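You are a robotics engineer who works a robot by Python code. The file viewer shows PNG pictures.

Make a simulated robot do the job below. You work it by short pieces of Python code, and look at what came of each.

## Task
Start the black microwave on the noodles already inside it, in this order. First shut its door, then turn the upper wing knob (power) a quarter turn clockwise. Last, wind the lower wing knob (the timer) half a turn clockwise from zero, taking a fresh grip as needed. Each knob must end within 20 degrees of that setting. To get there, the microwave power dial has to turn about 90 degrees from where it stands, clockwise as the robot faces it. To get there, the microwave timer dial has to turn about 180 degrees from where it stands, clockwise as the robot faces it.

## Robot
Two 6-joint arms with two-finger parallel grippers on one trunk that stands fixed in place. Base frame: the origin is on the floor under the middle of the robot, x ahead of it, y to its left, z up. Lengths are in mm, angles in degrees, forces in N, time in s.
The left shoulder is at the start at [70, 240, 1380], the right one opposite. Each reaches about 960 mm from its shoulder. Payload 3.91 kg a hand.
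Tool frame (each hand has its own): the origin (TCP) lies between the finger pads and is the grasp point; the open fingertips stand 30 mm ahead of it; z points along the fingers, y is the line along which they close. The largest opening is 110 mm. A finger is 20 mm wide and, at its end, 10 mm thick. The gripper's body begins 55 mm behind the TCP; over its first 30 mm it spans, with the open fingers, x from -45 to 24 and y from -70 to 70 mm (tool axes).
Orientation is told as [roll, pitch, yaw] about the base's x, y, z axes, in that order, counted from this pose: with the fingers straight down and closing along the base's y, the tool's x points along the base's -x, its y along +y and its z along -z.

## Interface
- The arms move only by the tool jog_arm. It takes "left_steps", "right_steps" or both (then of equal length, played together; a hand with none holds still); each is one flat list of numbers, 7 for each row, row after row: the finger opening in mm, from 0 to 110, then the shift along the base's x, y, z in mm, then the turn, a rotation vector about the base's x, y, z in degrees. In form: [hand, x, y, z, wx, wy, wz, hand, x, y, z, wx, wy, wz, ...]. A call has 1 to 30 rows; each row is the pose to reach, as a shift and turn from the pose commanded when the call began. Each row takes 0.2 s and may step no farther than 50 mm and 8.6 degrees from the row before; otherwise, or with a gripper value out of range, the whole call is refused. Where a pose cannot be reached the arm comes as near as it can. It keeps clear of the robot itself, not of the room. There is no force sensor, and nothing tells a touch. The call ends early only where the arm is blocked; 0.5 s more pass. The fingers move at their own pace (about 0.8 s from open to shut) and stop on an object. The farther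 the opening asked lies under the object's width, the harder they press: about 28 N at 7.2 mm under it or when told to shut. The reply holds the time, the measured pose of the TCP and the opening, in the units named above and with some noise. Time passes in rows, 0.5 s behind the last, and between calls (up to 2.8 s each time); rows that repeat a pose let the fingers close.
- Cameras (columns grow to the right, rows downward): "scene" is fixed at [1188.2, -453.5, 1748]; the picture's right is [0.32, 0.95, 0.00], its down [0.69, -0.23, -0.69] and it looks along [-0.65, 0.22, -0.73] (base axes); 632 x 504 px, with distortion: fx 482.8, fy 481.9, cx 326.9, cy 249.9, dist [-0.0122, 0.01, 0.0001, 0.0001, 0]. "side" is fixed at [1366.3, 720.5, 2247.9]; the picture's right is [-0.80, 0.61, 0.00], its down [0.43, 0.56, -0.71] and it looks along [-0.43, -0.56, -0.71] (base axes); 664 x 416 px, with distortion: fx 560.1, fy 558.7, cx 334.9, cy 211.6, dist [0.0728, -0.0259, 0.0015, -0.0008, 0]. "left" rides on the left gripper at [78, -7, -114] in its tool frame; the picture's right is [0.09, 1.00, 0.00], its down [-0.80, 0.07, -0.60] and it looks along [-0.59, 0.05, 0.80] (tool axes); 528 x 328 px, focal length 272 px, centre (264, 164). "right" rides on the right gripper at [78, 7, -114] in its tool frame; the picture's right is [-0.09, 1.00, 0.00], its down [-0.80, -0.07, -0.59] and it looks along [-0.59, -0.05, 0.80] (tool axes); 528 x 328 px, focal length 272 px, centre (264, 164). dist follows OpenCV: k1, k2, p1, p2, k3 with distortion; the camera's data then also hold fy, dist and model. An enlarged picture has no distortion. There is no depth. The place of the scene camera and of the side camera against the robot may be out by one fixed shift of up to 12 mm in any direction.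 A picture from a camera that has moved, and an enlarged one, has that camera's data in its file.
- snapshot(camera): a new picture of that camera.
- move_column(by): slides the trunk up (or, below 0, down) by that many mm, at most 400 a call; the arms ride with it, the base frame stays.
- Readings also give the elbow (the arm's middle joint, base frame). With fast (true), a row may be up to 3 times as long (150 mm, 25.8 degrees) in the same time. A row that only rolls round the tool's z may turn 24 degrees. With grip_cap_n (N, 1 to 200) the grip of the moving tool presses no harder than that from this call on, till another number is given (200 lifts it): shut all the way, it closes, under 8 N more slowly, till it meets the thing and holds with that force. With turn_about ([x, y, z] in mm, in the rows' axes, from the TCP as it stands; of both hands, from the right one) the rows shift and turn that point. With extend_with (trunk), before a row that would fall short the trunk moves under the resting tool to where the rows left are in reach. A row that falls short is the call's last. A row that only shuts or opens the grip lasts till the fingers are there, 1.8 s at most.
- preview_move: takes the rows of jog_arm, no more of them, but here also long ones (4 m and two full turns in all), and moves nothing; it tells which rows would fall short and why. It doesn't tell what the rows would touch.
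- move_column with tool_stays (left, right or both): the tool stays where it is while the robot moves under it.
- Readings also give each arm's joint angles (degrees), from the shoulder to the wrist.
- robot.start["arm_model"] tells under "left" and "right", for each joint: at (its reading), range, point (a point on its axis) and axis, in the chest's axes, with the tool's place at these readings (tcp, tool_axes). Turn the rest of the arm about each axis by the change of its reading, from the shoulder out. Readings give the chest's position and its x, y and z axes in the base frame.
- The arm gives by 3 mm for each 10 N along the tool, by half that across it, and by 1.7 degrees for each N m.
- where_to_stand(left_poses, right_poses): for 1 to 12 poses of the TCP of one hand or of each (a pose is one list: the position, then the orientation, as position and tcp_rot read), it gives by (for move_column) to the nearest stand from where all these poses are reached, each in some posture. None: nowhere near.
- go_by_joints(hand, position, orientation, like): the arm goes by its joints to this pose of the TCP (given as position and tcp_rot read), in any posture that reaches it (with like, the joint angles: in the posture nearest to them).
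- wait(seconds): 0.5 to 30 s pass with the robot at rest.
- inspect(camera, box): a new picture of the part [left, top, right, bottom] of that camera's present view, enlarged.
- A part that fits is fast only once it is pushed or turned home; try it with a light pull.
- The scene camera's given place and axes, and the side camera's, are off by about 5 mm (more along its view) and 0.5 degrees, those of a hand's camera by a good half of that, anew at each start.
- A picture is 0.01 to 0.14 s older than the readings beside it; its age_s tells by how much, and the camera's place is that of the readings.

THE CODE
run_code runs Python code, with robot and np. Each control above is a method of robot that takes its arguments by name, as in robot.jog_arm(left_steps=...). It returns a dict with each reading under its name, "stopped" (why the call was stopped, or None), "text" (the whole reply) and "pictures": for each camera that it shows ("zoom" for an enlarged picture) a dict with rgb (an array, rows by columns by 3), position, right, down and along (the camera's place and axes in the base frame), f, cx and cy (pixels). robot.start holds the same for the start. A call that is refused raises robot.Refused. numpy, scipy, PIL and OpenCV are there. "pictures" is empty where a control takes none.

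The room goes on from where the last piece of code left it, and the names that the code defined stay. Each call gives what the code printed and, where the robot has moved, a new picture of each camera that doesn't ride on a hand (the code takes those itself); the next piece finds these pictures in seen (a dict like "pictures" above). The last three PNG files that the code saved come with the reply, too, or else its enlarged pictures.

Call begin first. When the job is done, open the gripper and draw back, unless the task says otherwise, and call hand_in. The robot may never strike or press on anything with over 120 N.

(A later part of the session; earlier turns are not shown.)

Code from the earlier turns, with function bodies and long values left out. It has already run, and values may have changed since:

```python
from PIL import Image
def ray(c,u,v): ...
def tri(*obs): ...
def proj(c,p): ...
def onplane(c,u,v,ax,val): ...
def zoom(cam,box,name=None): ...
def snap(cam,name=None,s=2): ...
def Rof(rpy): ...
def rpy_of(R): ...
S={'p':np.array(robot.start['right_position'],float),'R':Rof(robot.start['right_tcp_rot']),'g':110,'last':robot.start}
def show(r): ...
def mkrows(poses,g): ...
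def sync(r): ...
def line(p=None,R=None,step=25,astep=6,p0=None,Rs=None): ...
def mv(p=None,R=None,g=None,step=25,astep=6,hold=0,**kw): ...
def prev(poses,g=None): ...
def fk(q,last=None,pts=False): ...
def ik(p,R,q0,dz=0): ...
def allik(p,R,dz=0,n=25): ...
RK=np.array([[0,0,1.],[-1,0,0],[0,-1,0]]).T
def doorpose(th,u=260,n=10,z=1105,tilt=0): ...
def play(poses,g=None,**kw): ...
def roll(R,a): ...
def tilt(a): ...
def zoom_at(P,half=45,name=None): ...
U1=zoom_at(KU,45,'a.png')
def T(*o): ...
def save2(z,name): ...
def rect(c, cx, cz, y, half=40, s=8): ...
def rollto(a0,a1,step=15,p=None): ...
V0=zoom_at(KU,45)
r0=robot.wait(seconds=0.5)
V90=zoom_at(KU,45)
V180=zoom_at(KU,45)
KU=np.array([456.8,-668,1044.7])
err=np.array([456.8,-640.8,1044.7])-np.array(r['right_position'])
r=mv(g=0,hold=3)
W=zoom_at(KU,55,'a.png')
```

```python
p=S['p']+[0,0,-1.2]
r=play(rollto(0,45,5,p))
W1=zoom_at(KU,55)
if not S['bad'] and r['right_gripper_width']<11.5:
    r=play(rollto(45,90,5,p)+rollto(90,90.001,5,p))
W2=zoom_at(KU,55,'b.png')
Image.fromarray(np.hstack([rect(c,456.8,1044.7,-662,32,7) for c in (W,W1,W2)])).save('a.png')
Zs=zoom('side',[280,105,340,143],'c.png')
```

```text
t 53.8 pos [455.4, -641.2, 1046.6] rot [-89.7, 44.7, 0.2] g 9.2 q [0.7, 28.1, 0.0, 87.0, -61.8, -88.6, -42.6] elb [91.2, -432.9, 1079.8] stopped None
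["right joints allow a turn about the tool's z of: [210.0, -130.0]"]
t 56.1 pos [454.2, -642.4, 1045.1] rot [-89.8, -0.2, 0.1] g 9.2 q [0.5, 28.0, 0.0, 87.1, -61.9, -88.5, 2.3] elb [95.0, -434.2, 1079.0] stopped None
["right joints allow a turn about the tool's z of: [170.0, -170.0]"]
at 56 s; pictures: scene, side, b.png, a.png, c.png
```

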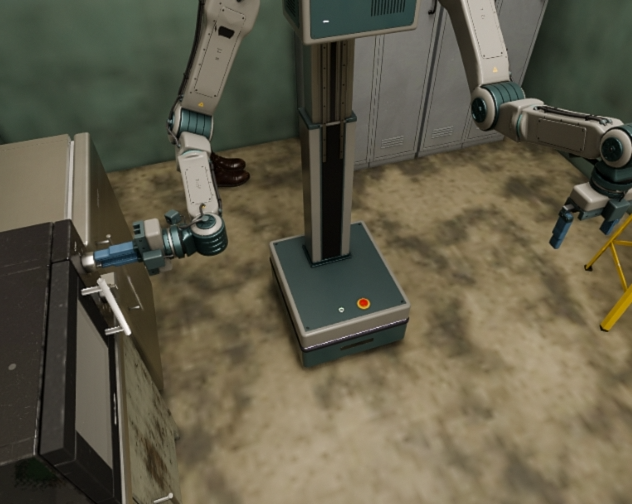

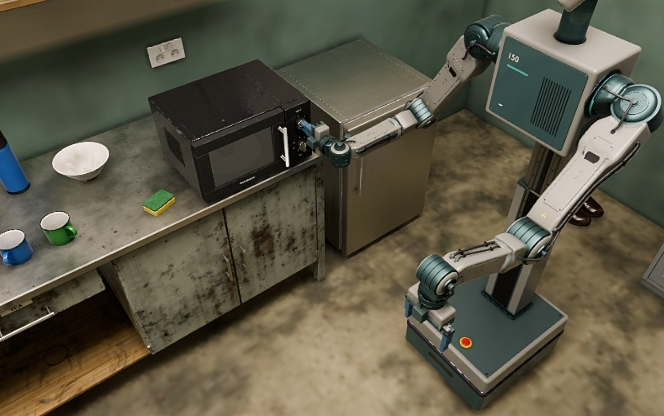

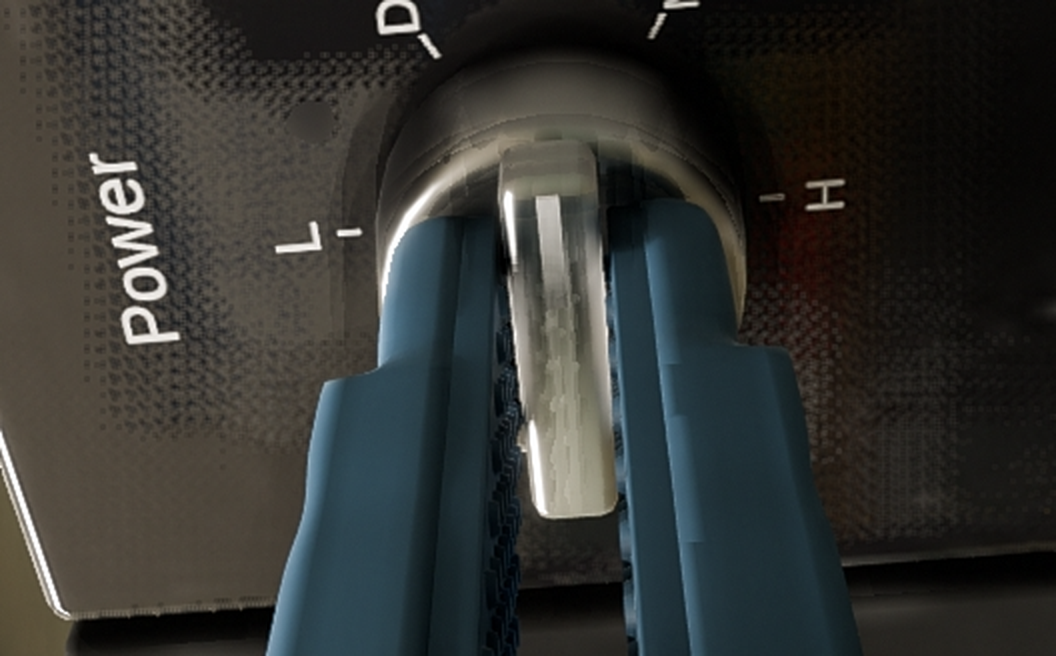

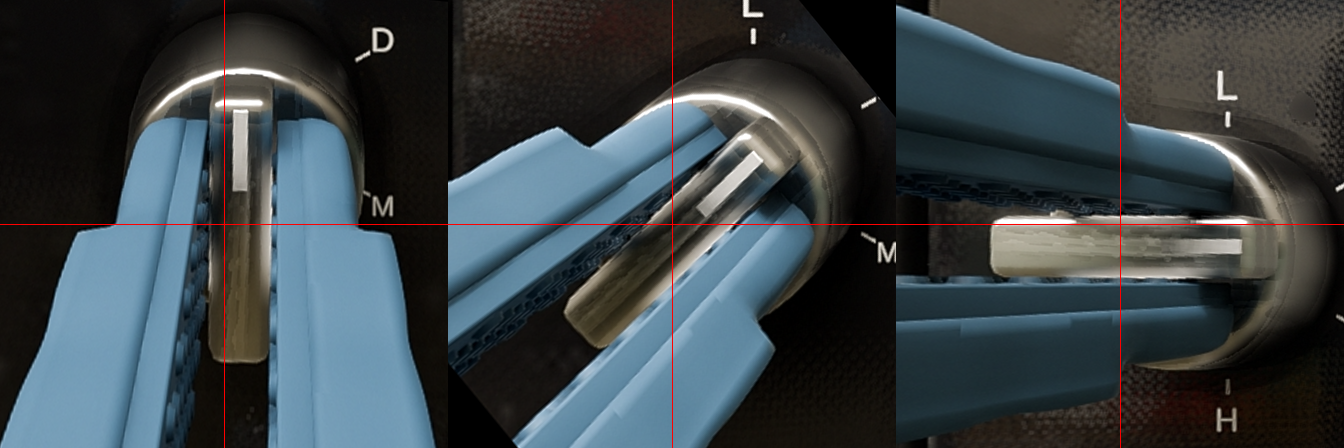

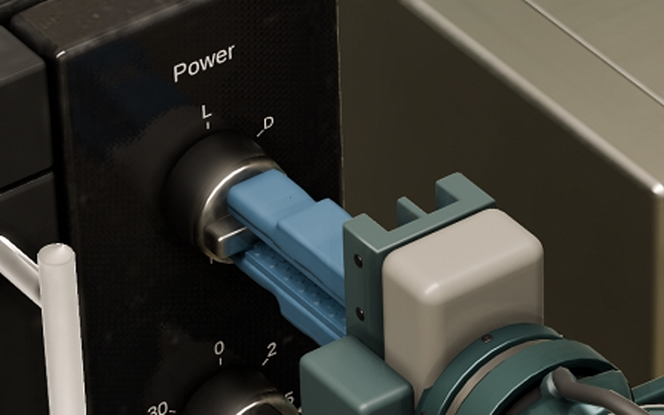

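```python
r=mv(g=28,hold=3)
r=mv(S['p']+[0,52,0],step=10)
r=play(rollto(90,0,15))
Wa=zoom_at(KU,50)
r=mv([456.2,-590,944],RK,step=20,hold=2)
KL=np.array([456.8,-668,944.])
X0=zoom_at(KL,50,'b.png')
Image.fromarray(np.hstack([rect(Wa,456.8,1044.7,-662,32,7),rect(X0,456.8,944,-662,32,7),rect(X0,456.8,944,-696,32,7)])).save('a.png')
snap('right','c.png')
```

```text
t 57.5 pos [456.2, -642.0, 1046.1] rot [-89.7, -0.2, 0.1] g 28.0 q [0.6, 28.1, 0.0, 87.2, -61.7, -88.6, 2.1] elb [94.5, -432.5, 1076.9] stopped None
["right joints allow a turn about the tool's z of: [170.0, -170.0]"]
t 59.2 pos [455.9, -591.3, 1044.2] rot [-89.7, -0.2, 0.1] g 28.0 q [0.3, 22.1, 0.0, 90.9, -67.7, -90.2, -0.9] elb [94.5, -391.5, 1060.7] stopped None
["right joints allow a turn about the tool's z of: [170.0, -170.0]"]
t 61.1 pos [457.0, -589.5, 1046.0] rot [-21.1, 89.8, 68.7] g 28.0 q [0.5, 22.0, 0.0, 90.8, -67.9, -90.4, -91.0] elb [93.9, -393.9, 1059.1] stopped None
["right joints allow a turn about the tool's z of: [260.0, -80.0]"]
t 62.8 pos [457.0, -587.7, 945.5] rot [-48.1, 89.8, 41.8] g 28.0 q [2.9, 17.1, 0.0, 73.0, -73.5, -85.2, -76.3] elb [111.6, -361.2, 1050.4] stopped None
["right joints allow a turn about the tool's z of: [240.0, -90.0]"]
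at 63 s; pictures: scene, side, b.png, a.png, c.png
```

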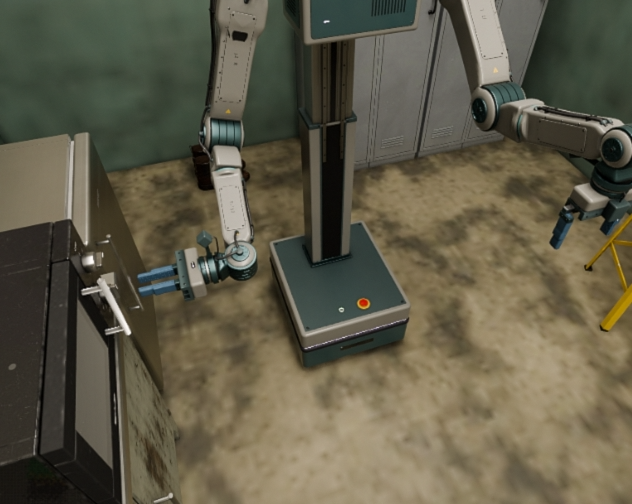

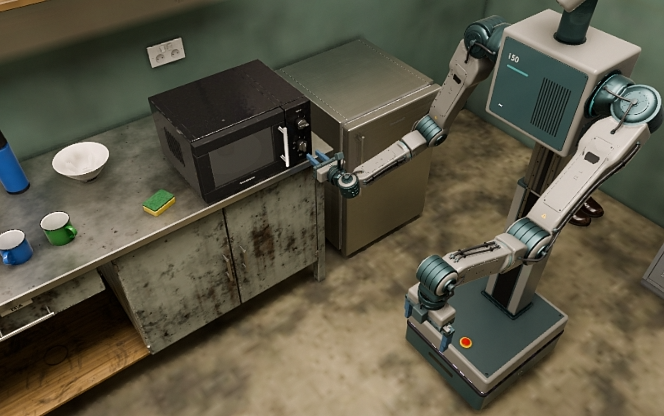

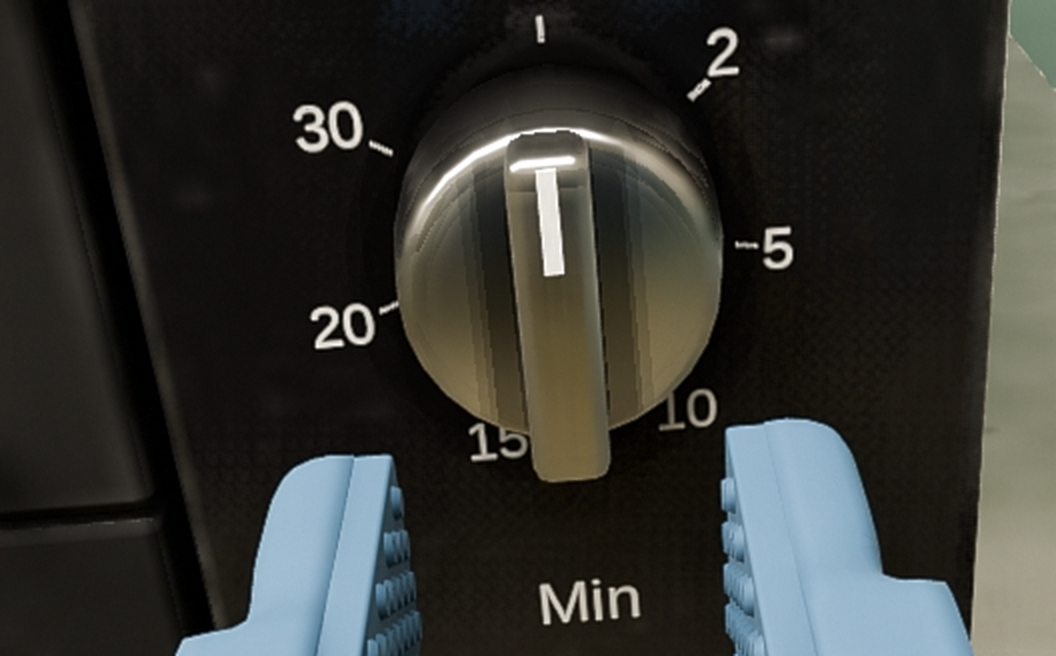

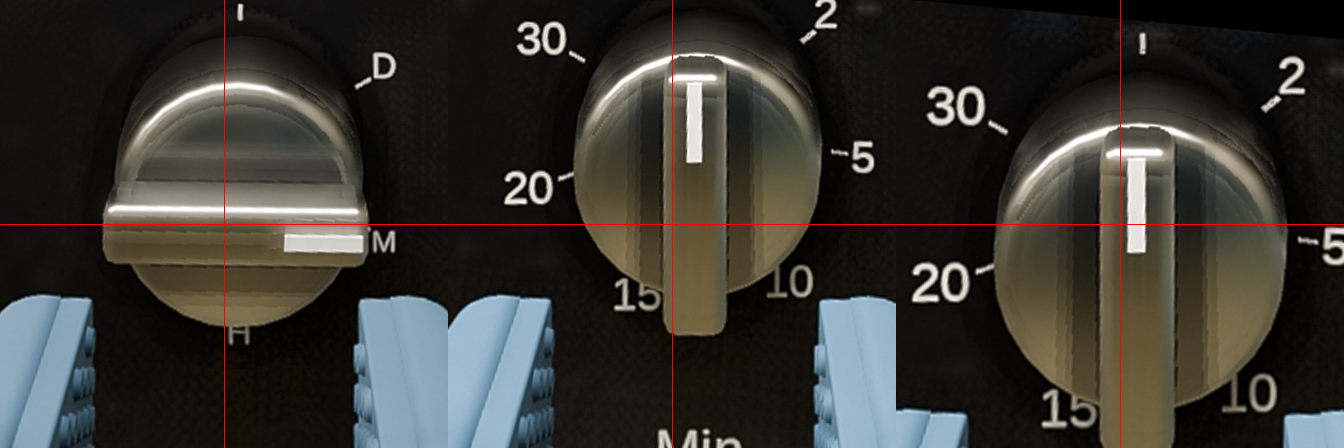

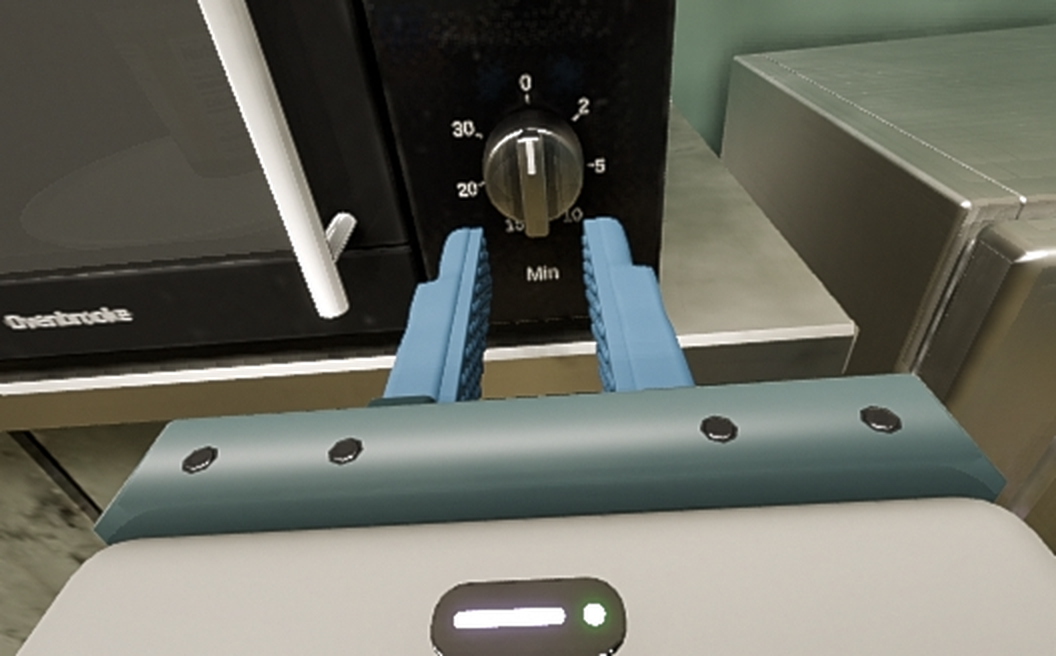

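```python
KL=np.array([456.8,-668,946.])
r=mv([456.0,-620,945],RK,g=26,step=10,hold=2)
r=mv([456.0,-640,945],step=5,hold=2)
err=np.array([456.6,-640.8,946])-np.array(r['right_position']);print(err)
r=mv(S['p']+np.clip(err,-3,3)*0.8,hold=2)
X1=zoom_at(KL,55,'a.png')
Z=zoom('scene',[75,265,145,321],'b.png')
Zs=zoom('side',[275,128,335,166],'c.png')
```

```text
t 64.1 pos [456.8, -618.5, 946.1] rot [-8.1, 89.8, 81.8] g 26.0 q [3.4, 20.1, 0.0, 71.0, -70.8, -83.7, -75.3] elb [112.8, -381.3, 1058.0] stopped None
["right joints allow a turn about the tool's z of: [240.0, -90.0]"]
t 65.5 pos [456.8, -640.2, 945.3] rot [5.9, 89.8, 95.8] g 26.0 q [3.9, 22.0, 0.0, 69.1, -69.1, -82.4, -74.3] elb [116.4, -392.5, 1063.5] stopped None
["right joints allow a turn about the tool's z of: [240.0, -90.0]"]
[-0.2 -0.6  0.7]
t 66.2 pos [456.6, -640.8, 946.3] rot [-2.9, 89.8, 86.9] g 26.0 q [3.9, 22.1, 0.0, 69.2, -69.0, -82.4, -74.4] elb [117.1, -394.4, 1063.0] stopped None
["right joints allow a turn about the tool's z of: [240.0, -90.0]"]
at 66 s; pictures: scene, side, a.png, b.png, c.png
```

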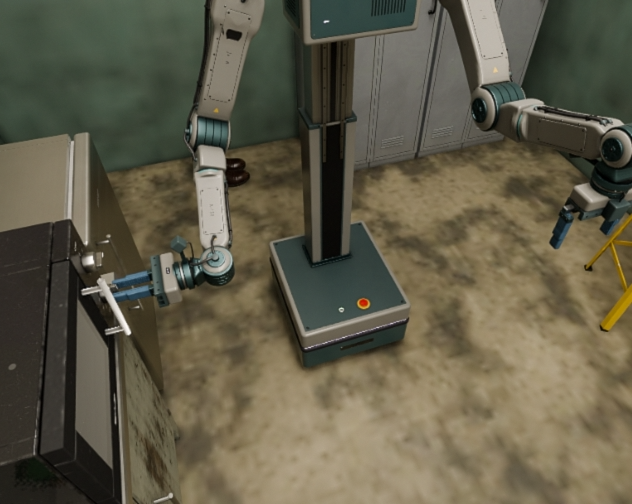

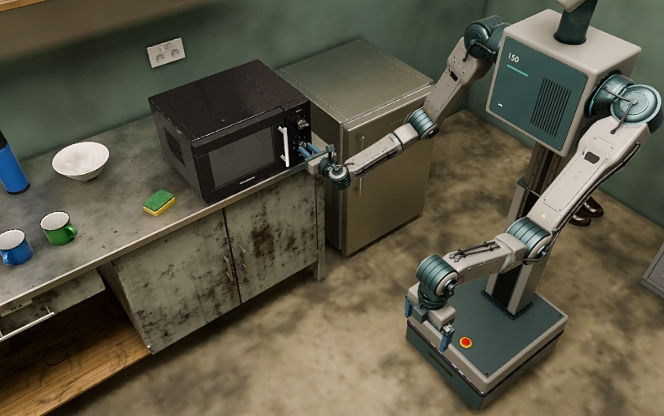

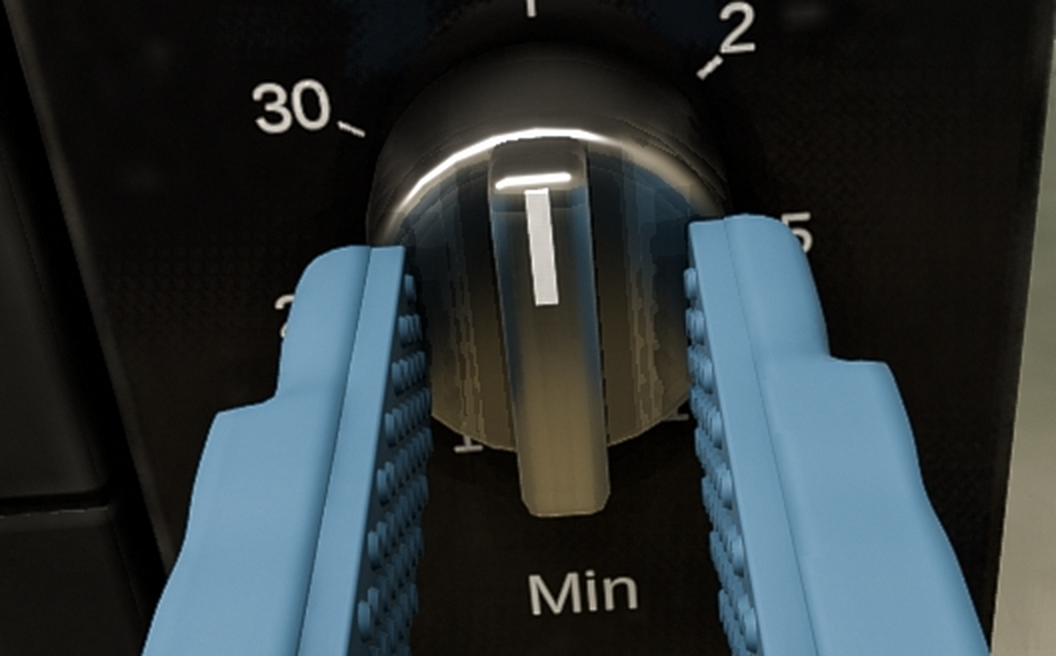

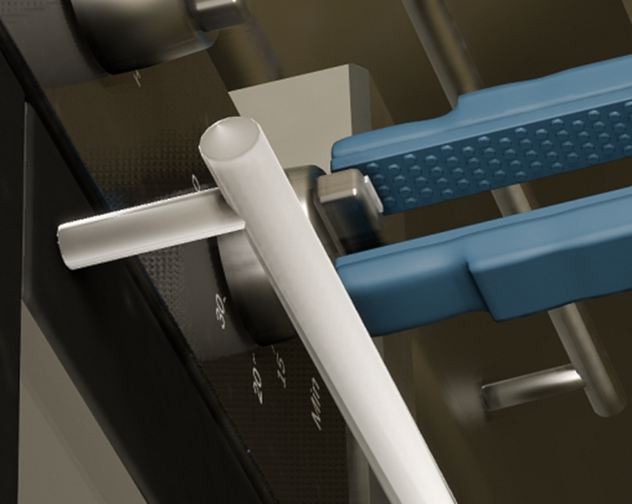

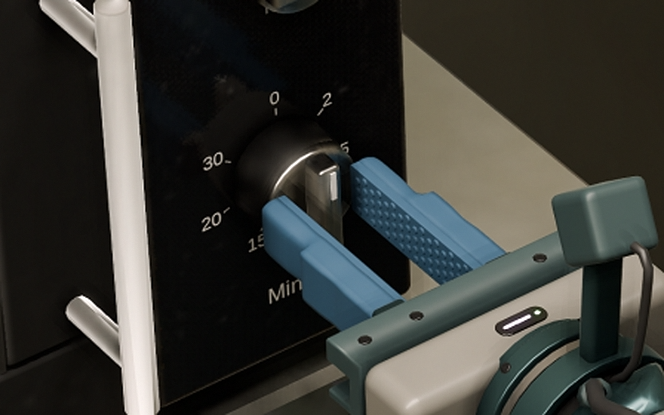

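```python
p=S['p']+[0,-0.7,0]
pr=prev(rollto(0,182,15,p),g=0)
r=mv(p,g=0,hold=3)
X2=zoom_at(KL,55)
r=play(rollto(0,90,5,p))
X3=zoom_at(KL,55)
if not S['bad'] and r['right_gripper_width']<11.5:
    r=play(rollto(90,182,5,p)+rollto(182,182.001,5,p))
X4=zoom_at(KL,55,'b.png')
Image.fromarray(np.hstack([rect(c,456.8,946,-662,32,7) for c in (X2,X3,X4)])).save('a.png')
```

```text
right hand would fall short: row 13 (row 13: joint 6 at its end (1 is at the shoulder); short by 2.0 mm and 79.0 degrees; another posture of the arm reaches the last pose; with extend_with the robot looks for a place from which the rows are in reach)
t 67.8 pos [456.7, -640.7, 946.6] rot [4.2, 89.8, 94.1] g 8.8 q [3.9, 22.2, 0.0, 69.3, -68.9, -82.3, -74.5] elb [117.1, -394.4, 1063.0] stopped None
["right joints allow a turn about the tool's z of: [240.0, -90.0]"]
t 72.0 pos [456.1, -641.7, 947.2] rot [-90.0, -0.2, 0.2] g 8.8 q [3.8, 22.2, 0.0, 69.4, -69.2, -82.1, 15.9] elb [116.8, -393.1, 1062.5] stopped None
["right joints allow a turn about the tool's z of: [150.0, -180.0]"]
t 77.4 pos [455.7, -641.7, 947.6] rot [97.3, -87.9, 172.5] g 8.8 q [4.0, 22.1, 0.0, 69.0, -69.5, -82.3, 107.9] elb [114.8, -394.5, 1063.0] stopped None
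["right joints allow a turn about the tool's z of: [60.0, -280.0]"]
at 78 s; pictures: scene, side, b.png, a.png
```

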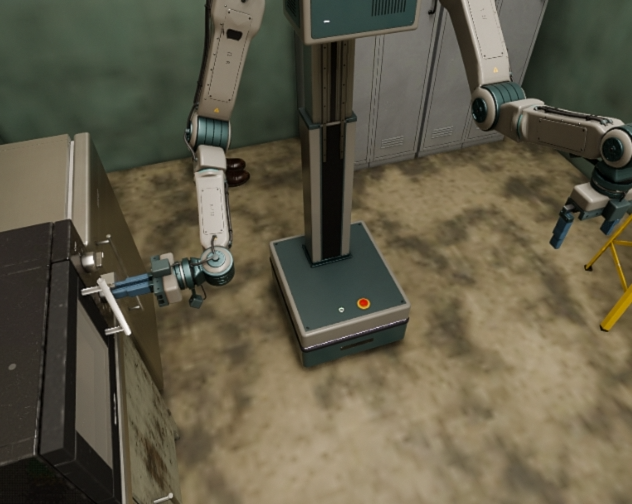

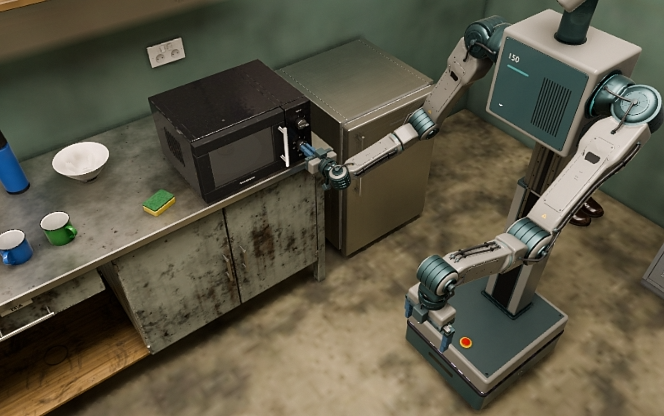

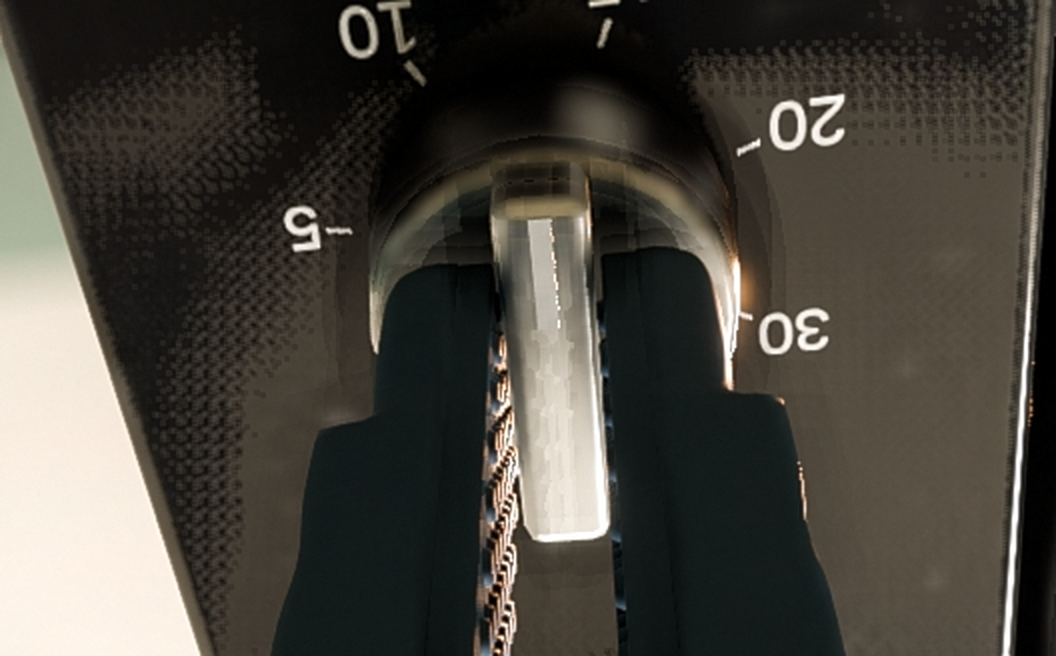

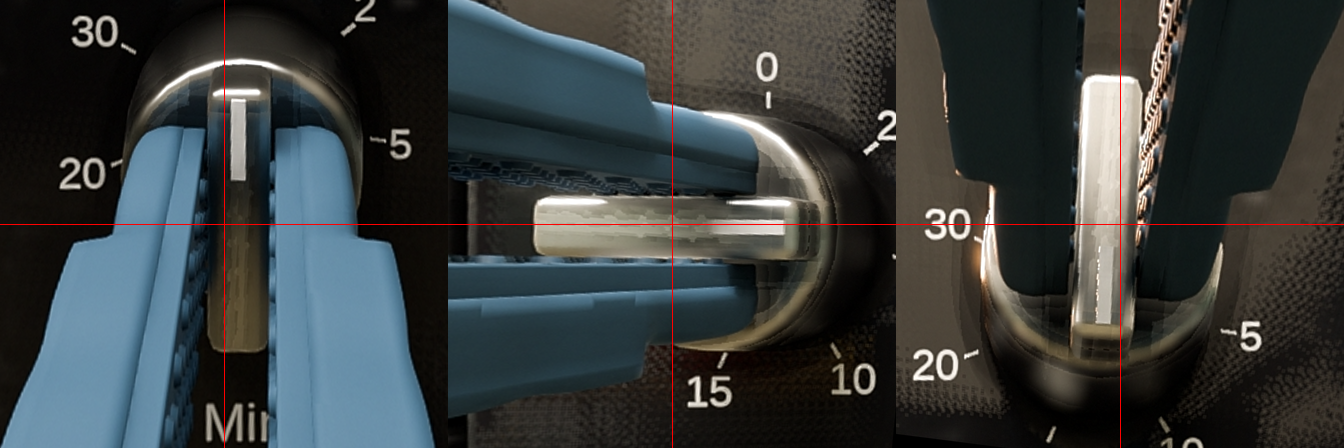

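```python
r=mv(g=30,hold=3)
r=mv(S['p']+[0,60,0],step=10)
r=play(rollto(182,90,15));r=play(rollto(90,0,15))
r=mv([456,-540,1030],RK,g=110,step=20,hold=1)
F=snap('right','c.png')
Fu=zoom_at(KU,40);Fl=zoom_at(KL,40)
Image.fromarray(np.hstack([rect(Fu,456.8,1044.7,-662,36,7),rect(Fl,456.8,946,-662,36,7)])).save('a.png')
Zs=zoom('side',[180,80,340,210],'b.png')
```

```text
t 83.0 pos [455.8, -641.8, 947.7] rot [83.4, -87.7, -173.5] g 29.9 q [3.8, 22.2, 0.0, 69.3, -68.9, -82.3, 107.9] elb [114.8, -394.4, 1061.0] stopped None
["right joints allow a turn about the tool's z of: [60.0, -280.0]"]
t 84.9 pos [455.9, -582.8, 949.3] rot [84.2, -87.8, -174.0] g 29.9 q [2.6, 16.7, 0.0, 74.1, -73.7, -85.4, 105.2] elb [108.9, -356.4, 1047.5] stopped None
["right joints allow a turn about the tool's z of: [60.0, -270.0]"]
t 87.2 pos [456.1, -580.4, 945.6] rot [-89.9, -0.3, 0.1] g 29.9 q [2.6, 16.5, 0.0, 73.8, -74.1, -85.4, 13.4] elb [108.2, -355.9, 1049.1] stopped None
["right joints allow a turn about the tool's z of: [150.0, -180.0]"]
t 89.3 pos [456.2, -580.2, 945.9] rot [-93.0, 89.8, -2.9] g 29.9 q [2.7, 16.4, 0.0, 73.8, -74.2, -85.5, -76.7] elb [108.2, -355.9, 1049.1] stopped None
["right joints allow a turn about the tool's z of: [240.0, -90.0]"]
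t 91.1 pos [455.6, -538.7, 1032.2] rot [-28.4, 89.8, 61.6] g 109.9 q [0.3, 14.9, 0.0, 91.4, -74.9, -90.4, -91.4] elb [90.4, -347.3, 1041.7] stopped None
["right joints allow a turn about the tool's z of: [260.0, -80.0]"]
at 94 s; pictures: scene, side, c.png, a.png, b.png
```

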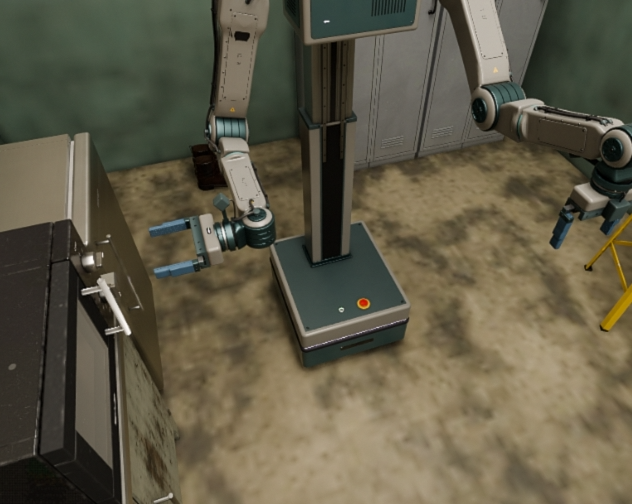

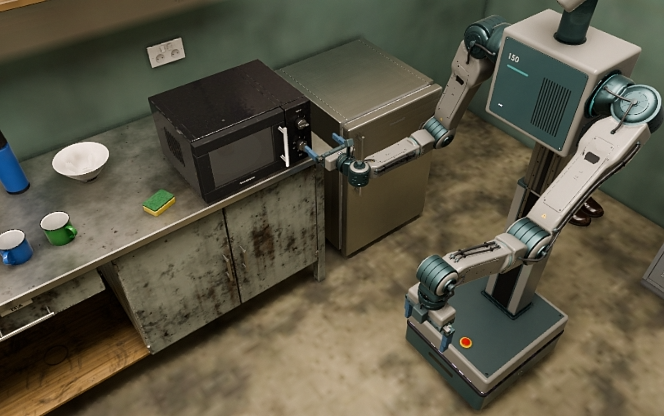

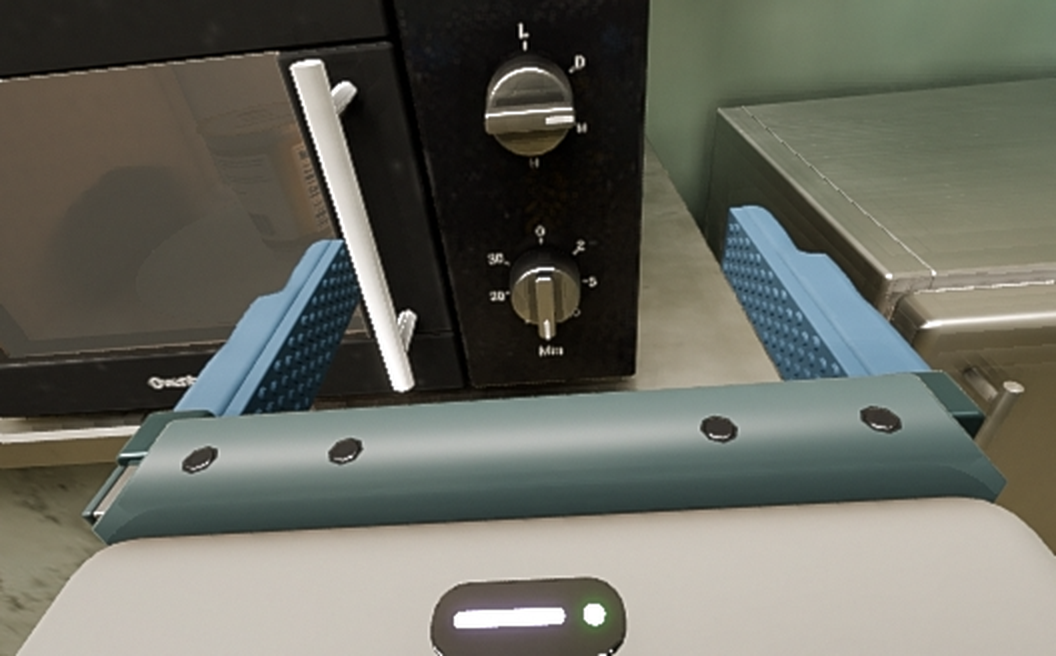

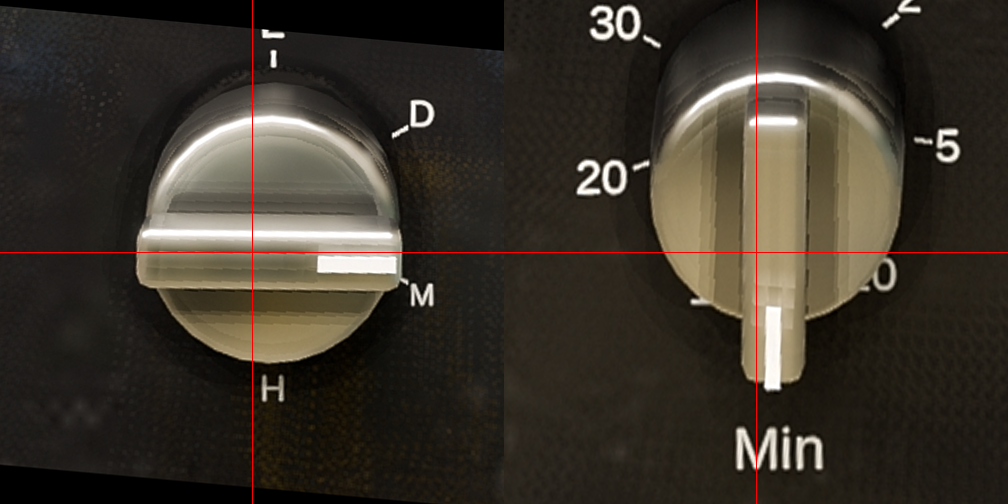

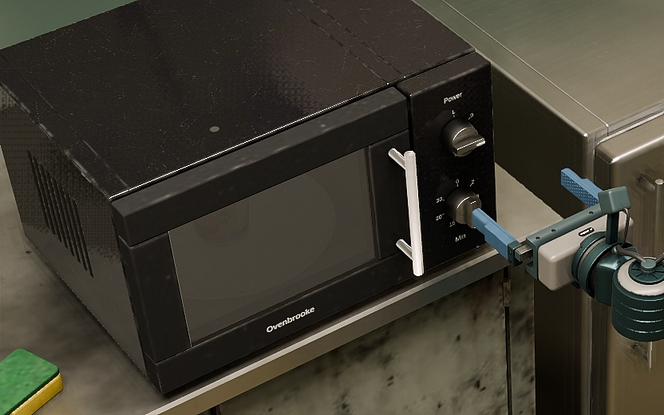

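```python
r=mv([456,-470,1050],RK,g=110,step=20,hold=1)
Fu=zoom_at(KU,35);Fl=zoom_at(KL,35)
Image.fromarray(np.hstack([rect(Fu,456.8,1044.7,-662,36,7),rect(Fl,456.8,946,-662,36,7)])).save('a.png')
F=snap('right','b.png')
```

```text
t 99.1 pos [456.0, -468.7, 1050.0] rot [-36.5, 89.8, 53.5] g 109.9 q [0.4, 5.6, 0.0, 96.3, -84.2, -90.6, -96.3] elb [93.2, -281.1, 1032.5] stopped None
["right joints allow a turn about the tool's z of: [260.0, -70.0]"]
at 102 s; pictures: scene, side, a.png, b.png
```

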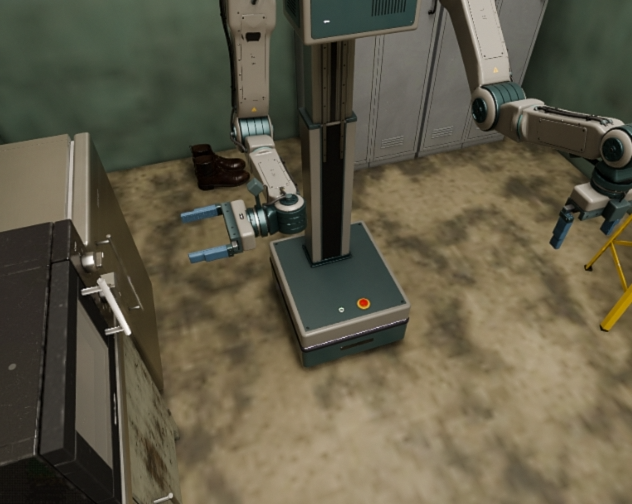

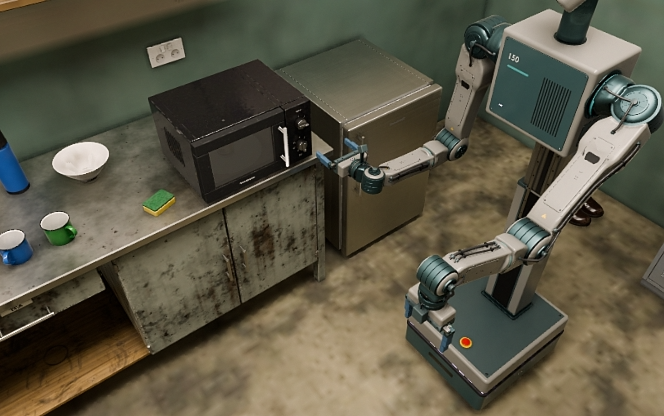

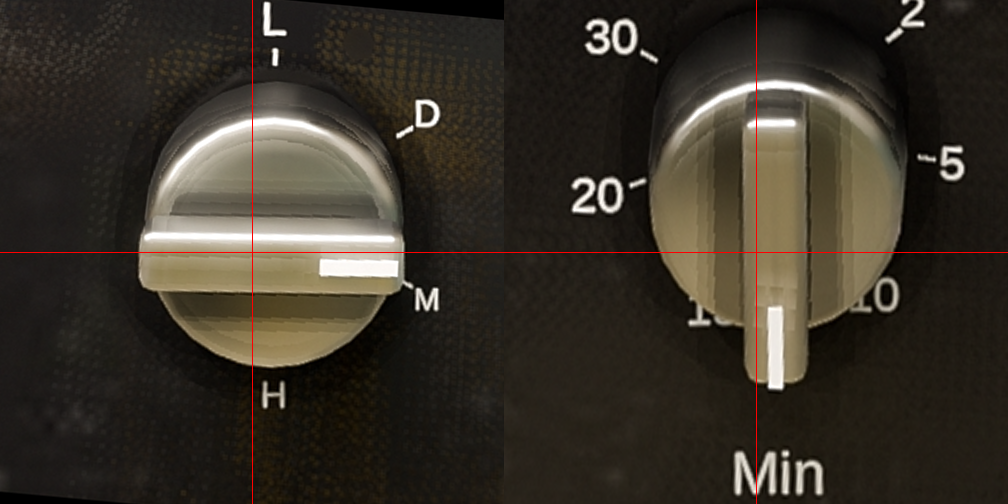

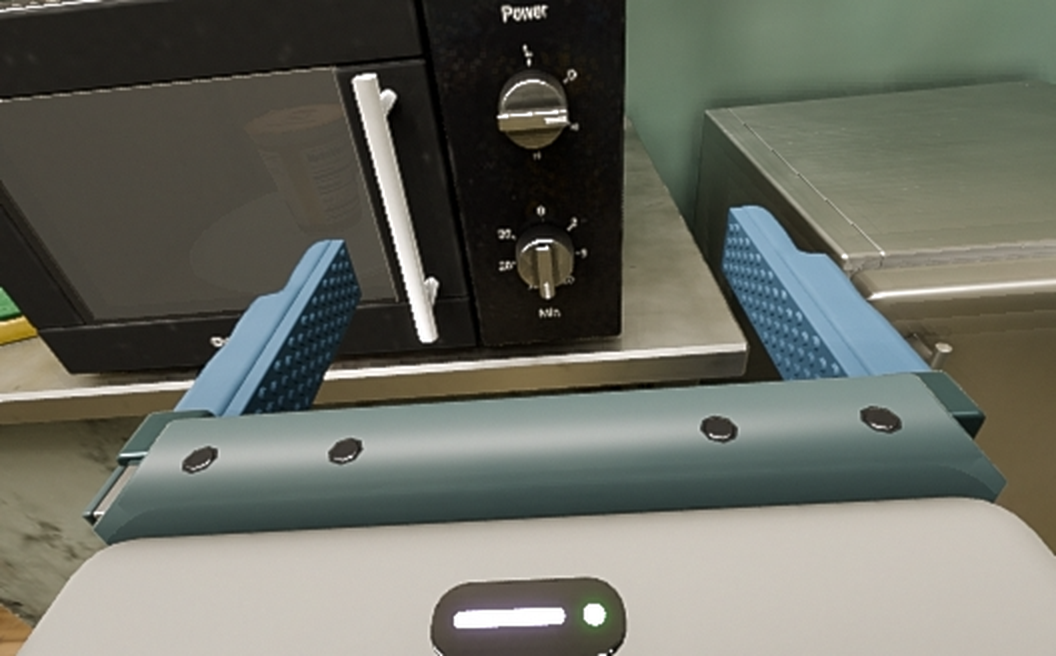

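```python
ims=[]
for k in range(3):
    z=zoom('right',[0,20,240,169]);ims.append(z['rgb'])
    r=robot.wait(seconds=1.5)
Image.fromarray(np.hstack(ims)).save('a.png')
Z=zoom('scene',[20,230,140,380],'b.png')
Fl=zoom_at(KL,35)
Image.fromarray(rect(Fl,456.8,946,-662,36,7)).save('c.png');print(r['clock'])
```

```text
111.1
at 113 s; pictures: scene, side, a.png, b.png, c.png
```

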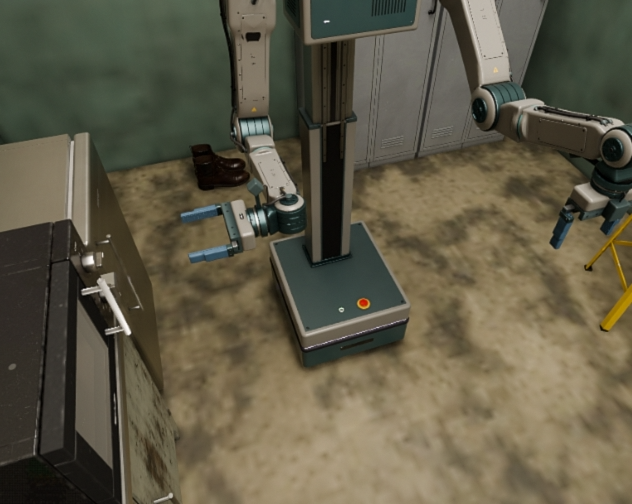

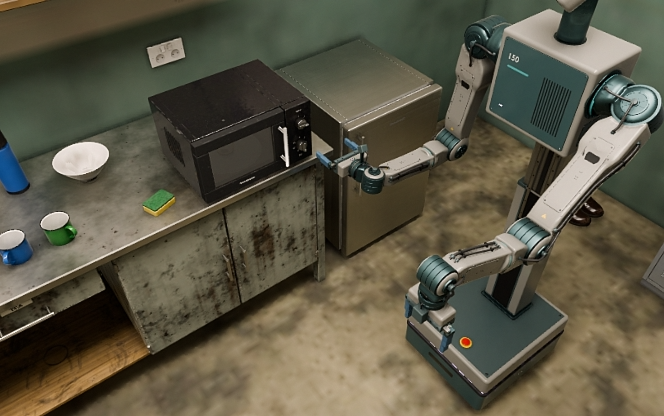

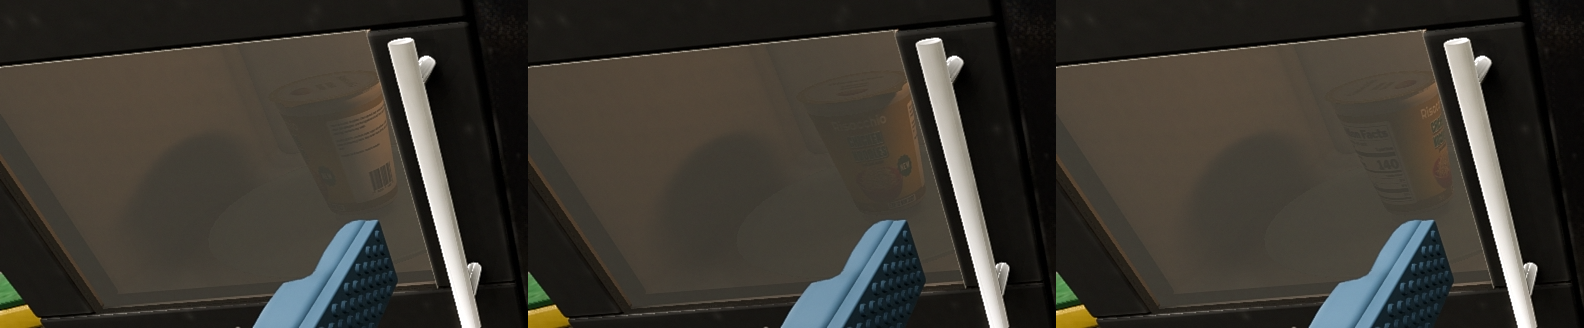

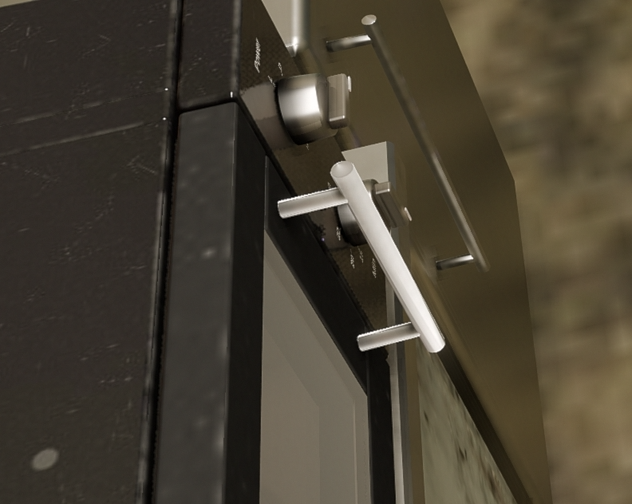

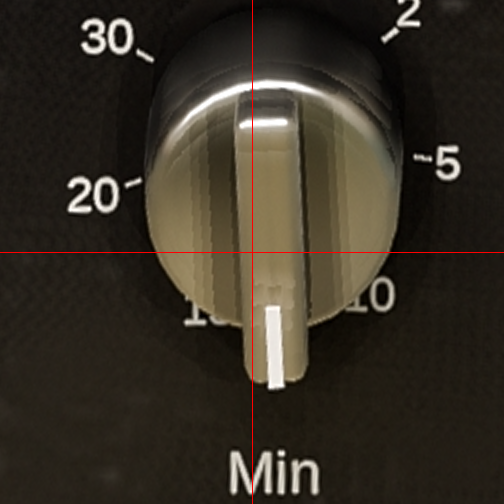

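Request:
hand_in()

```text
Handed in.
```

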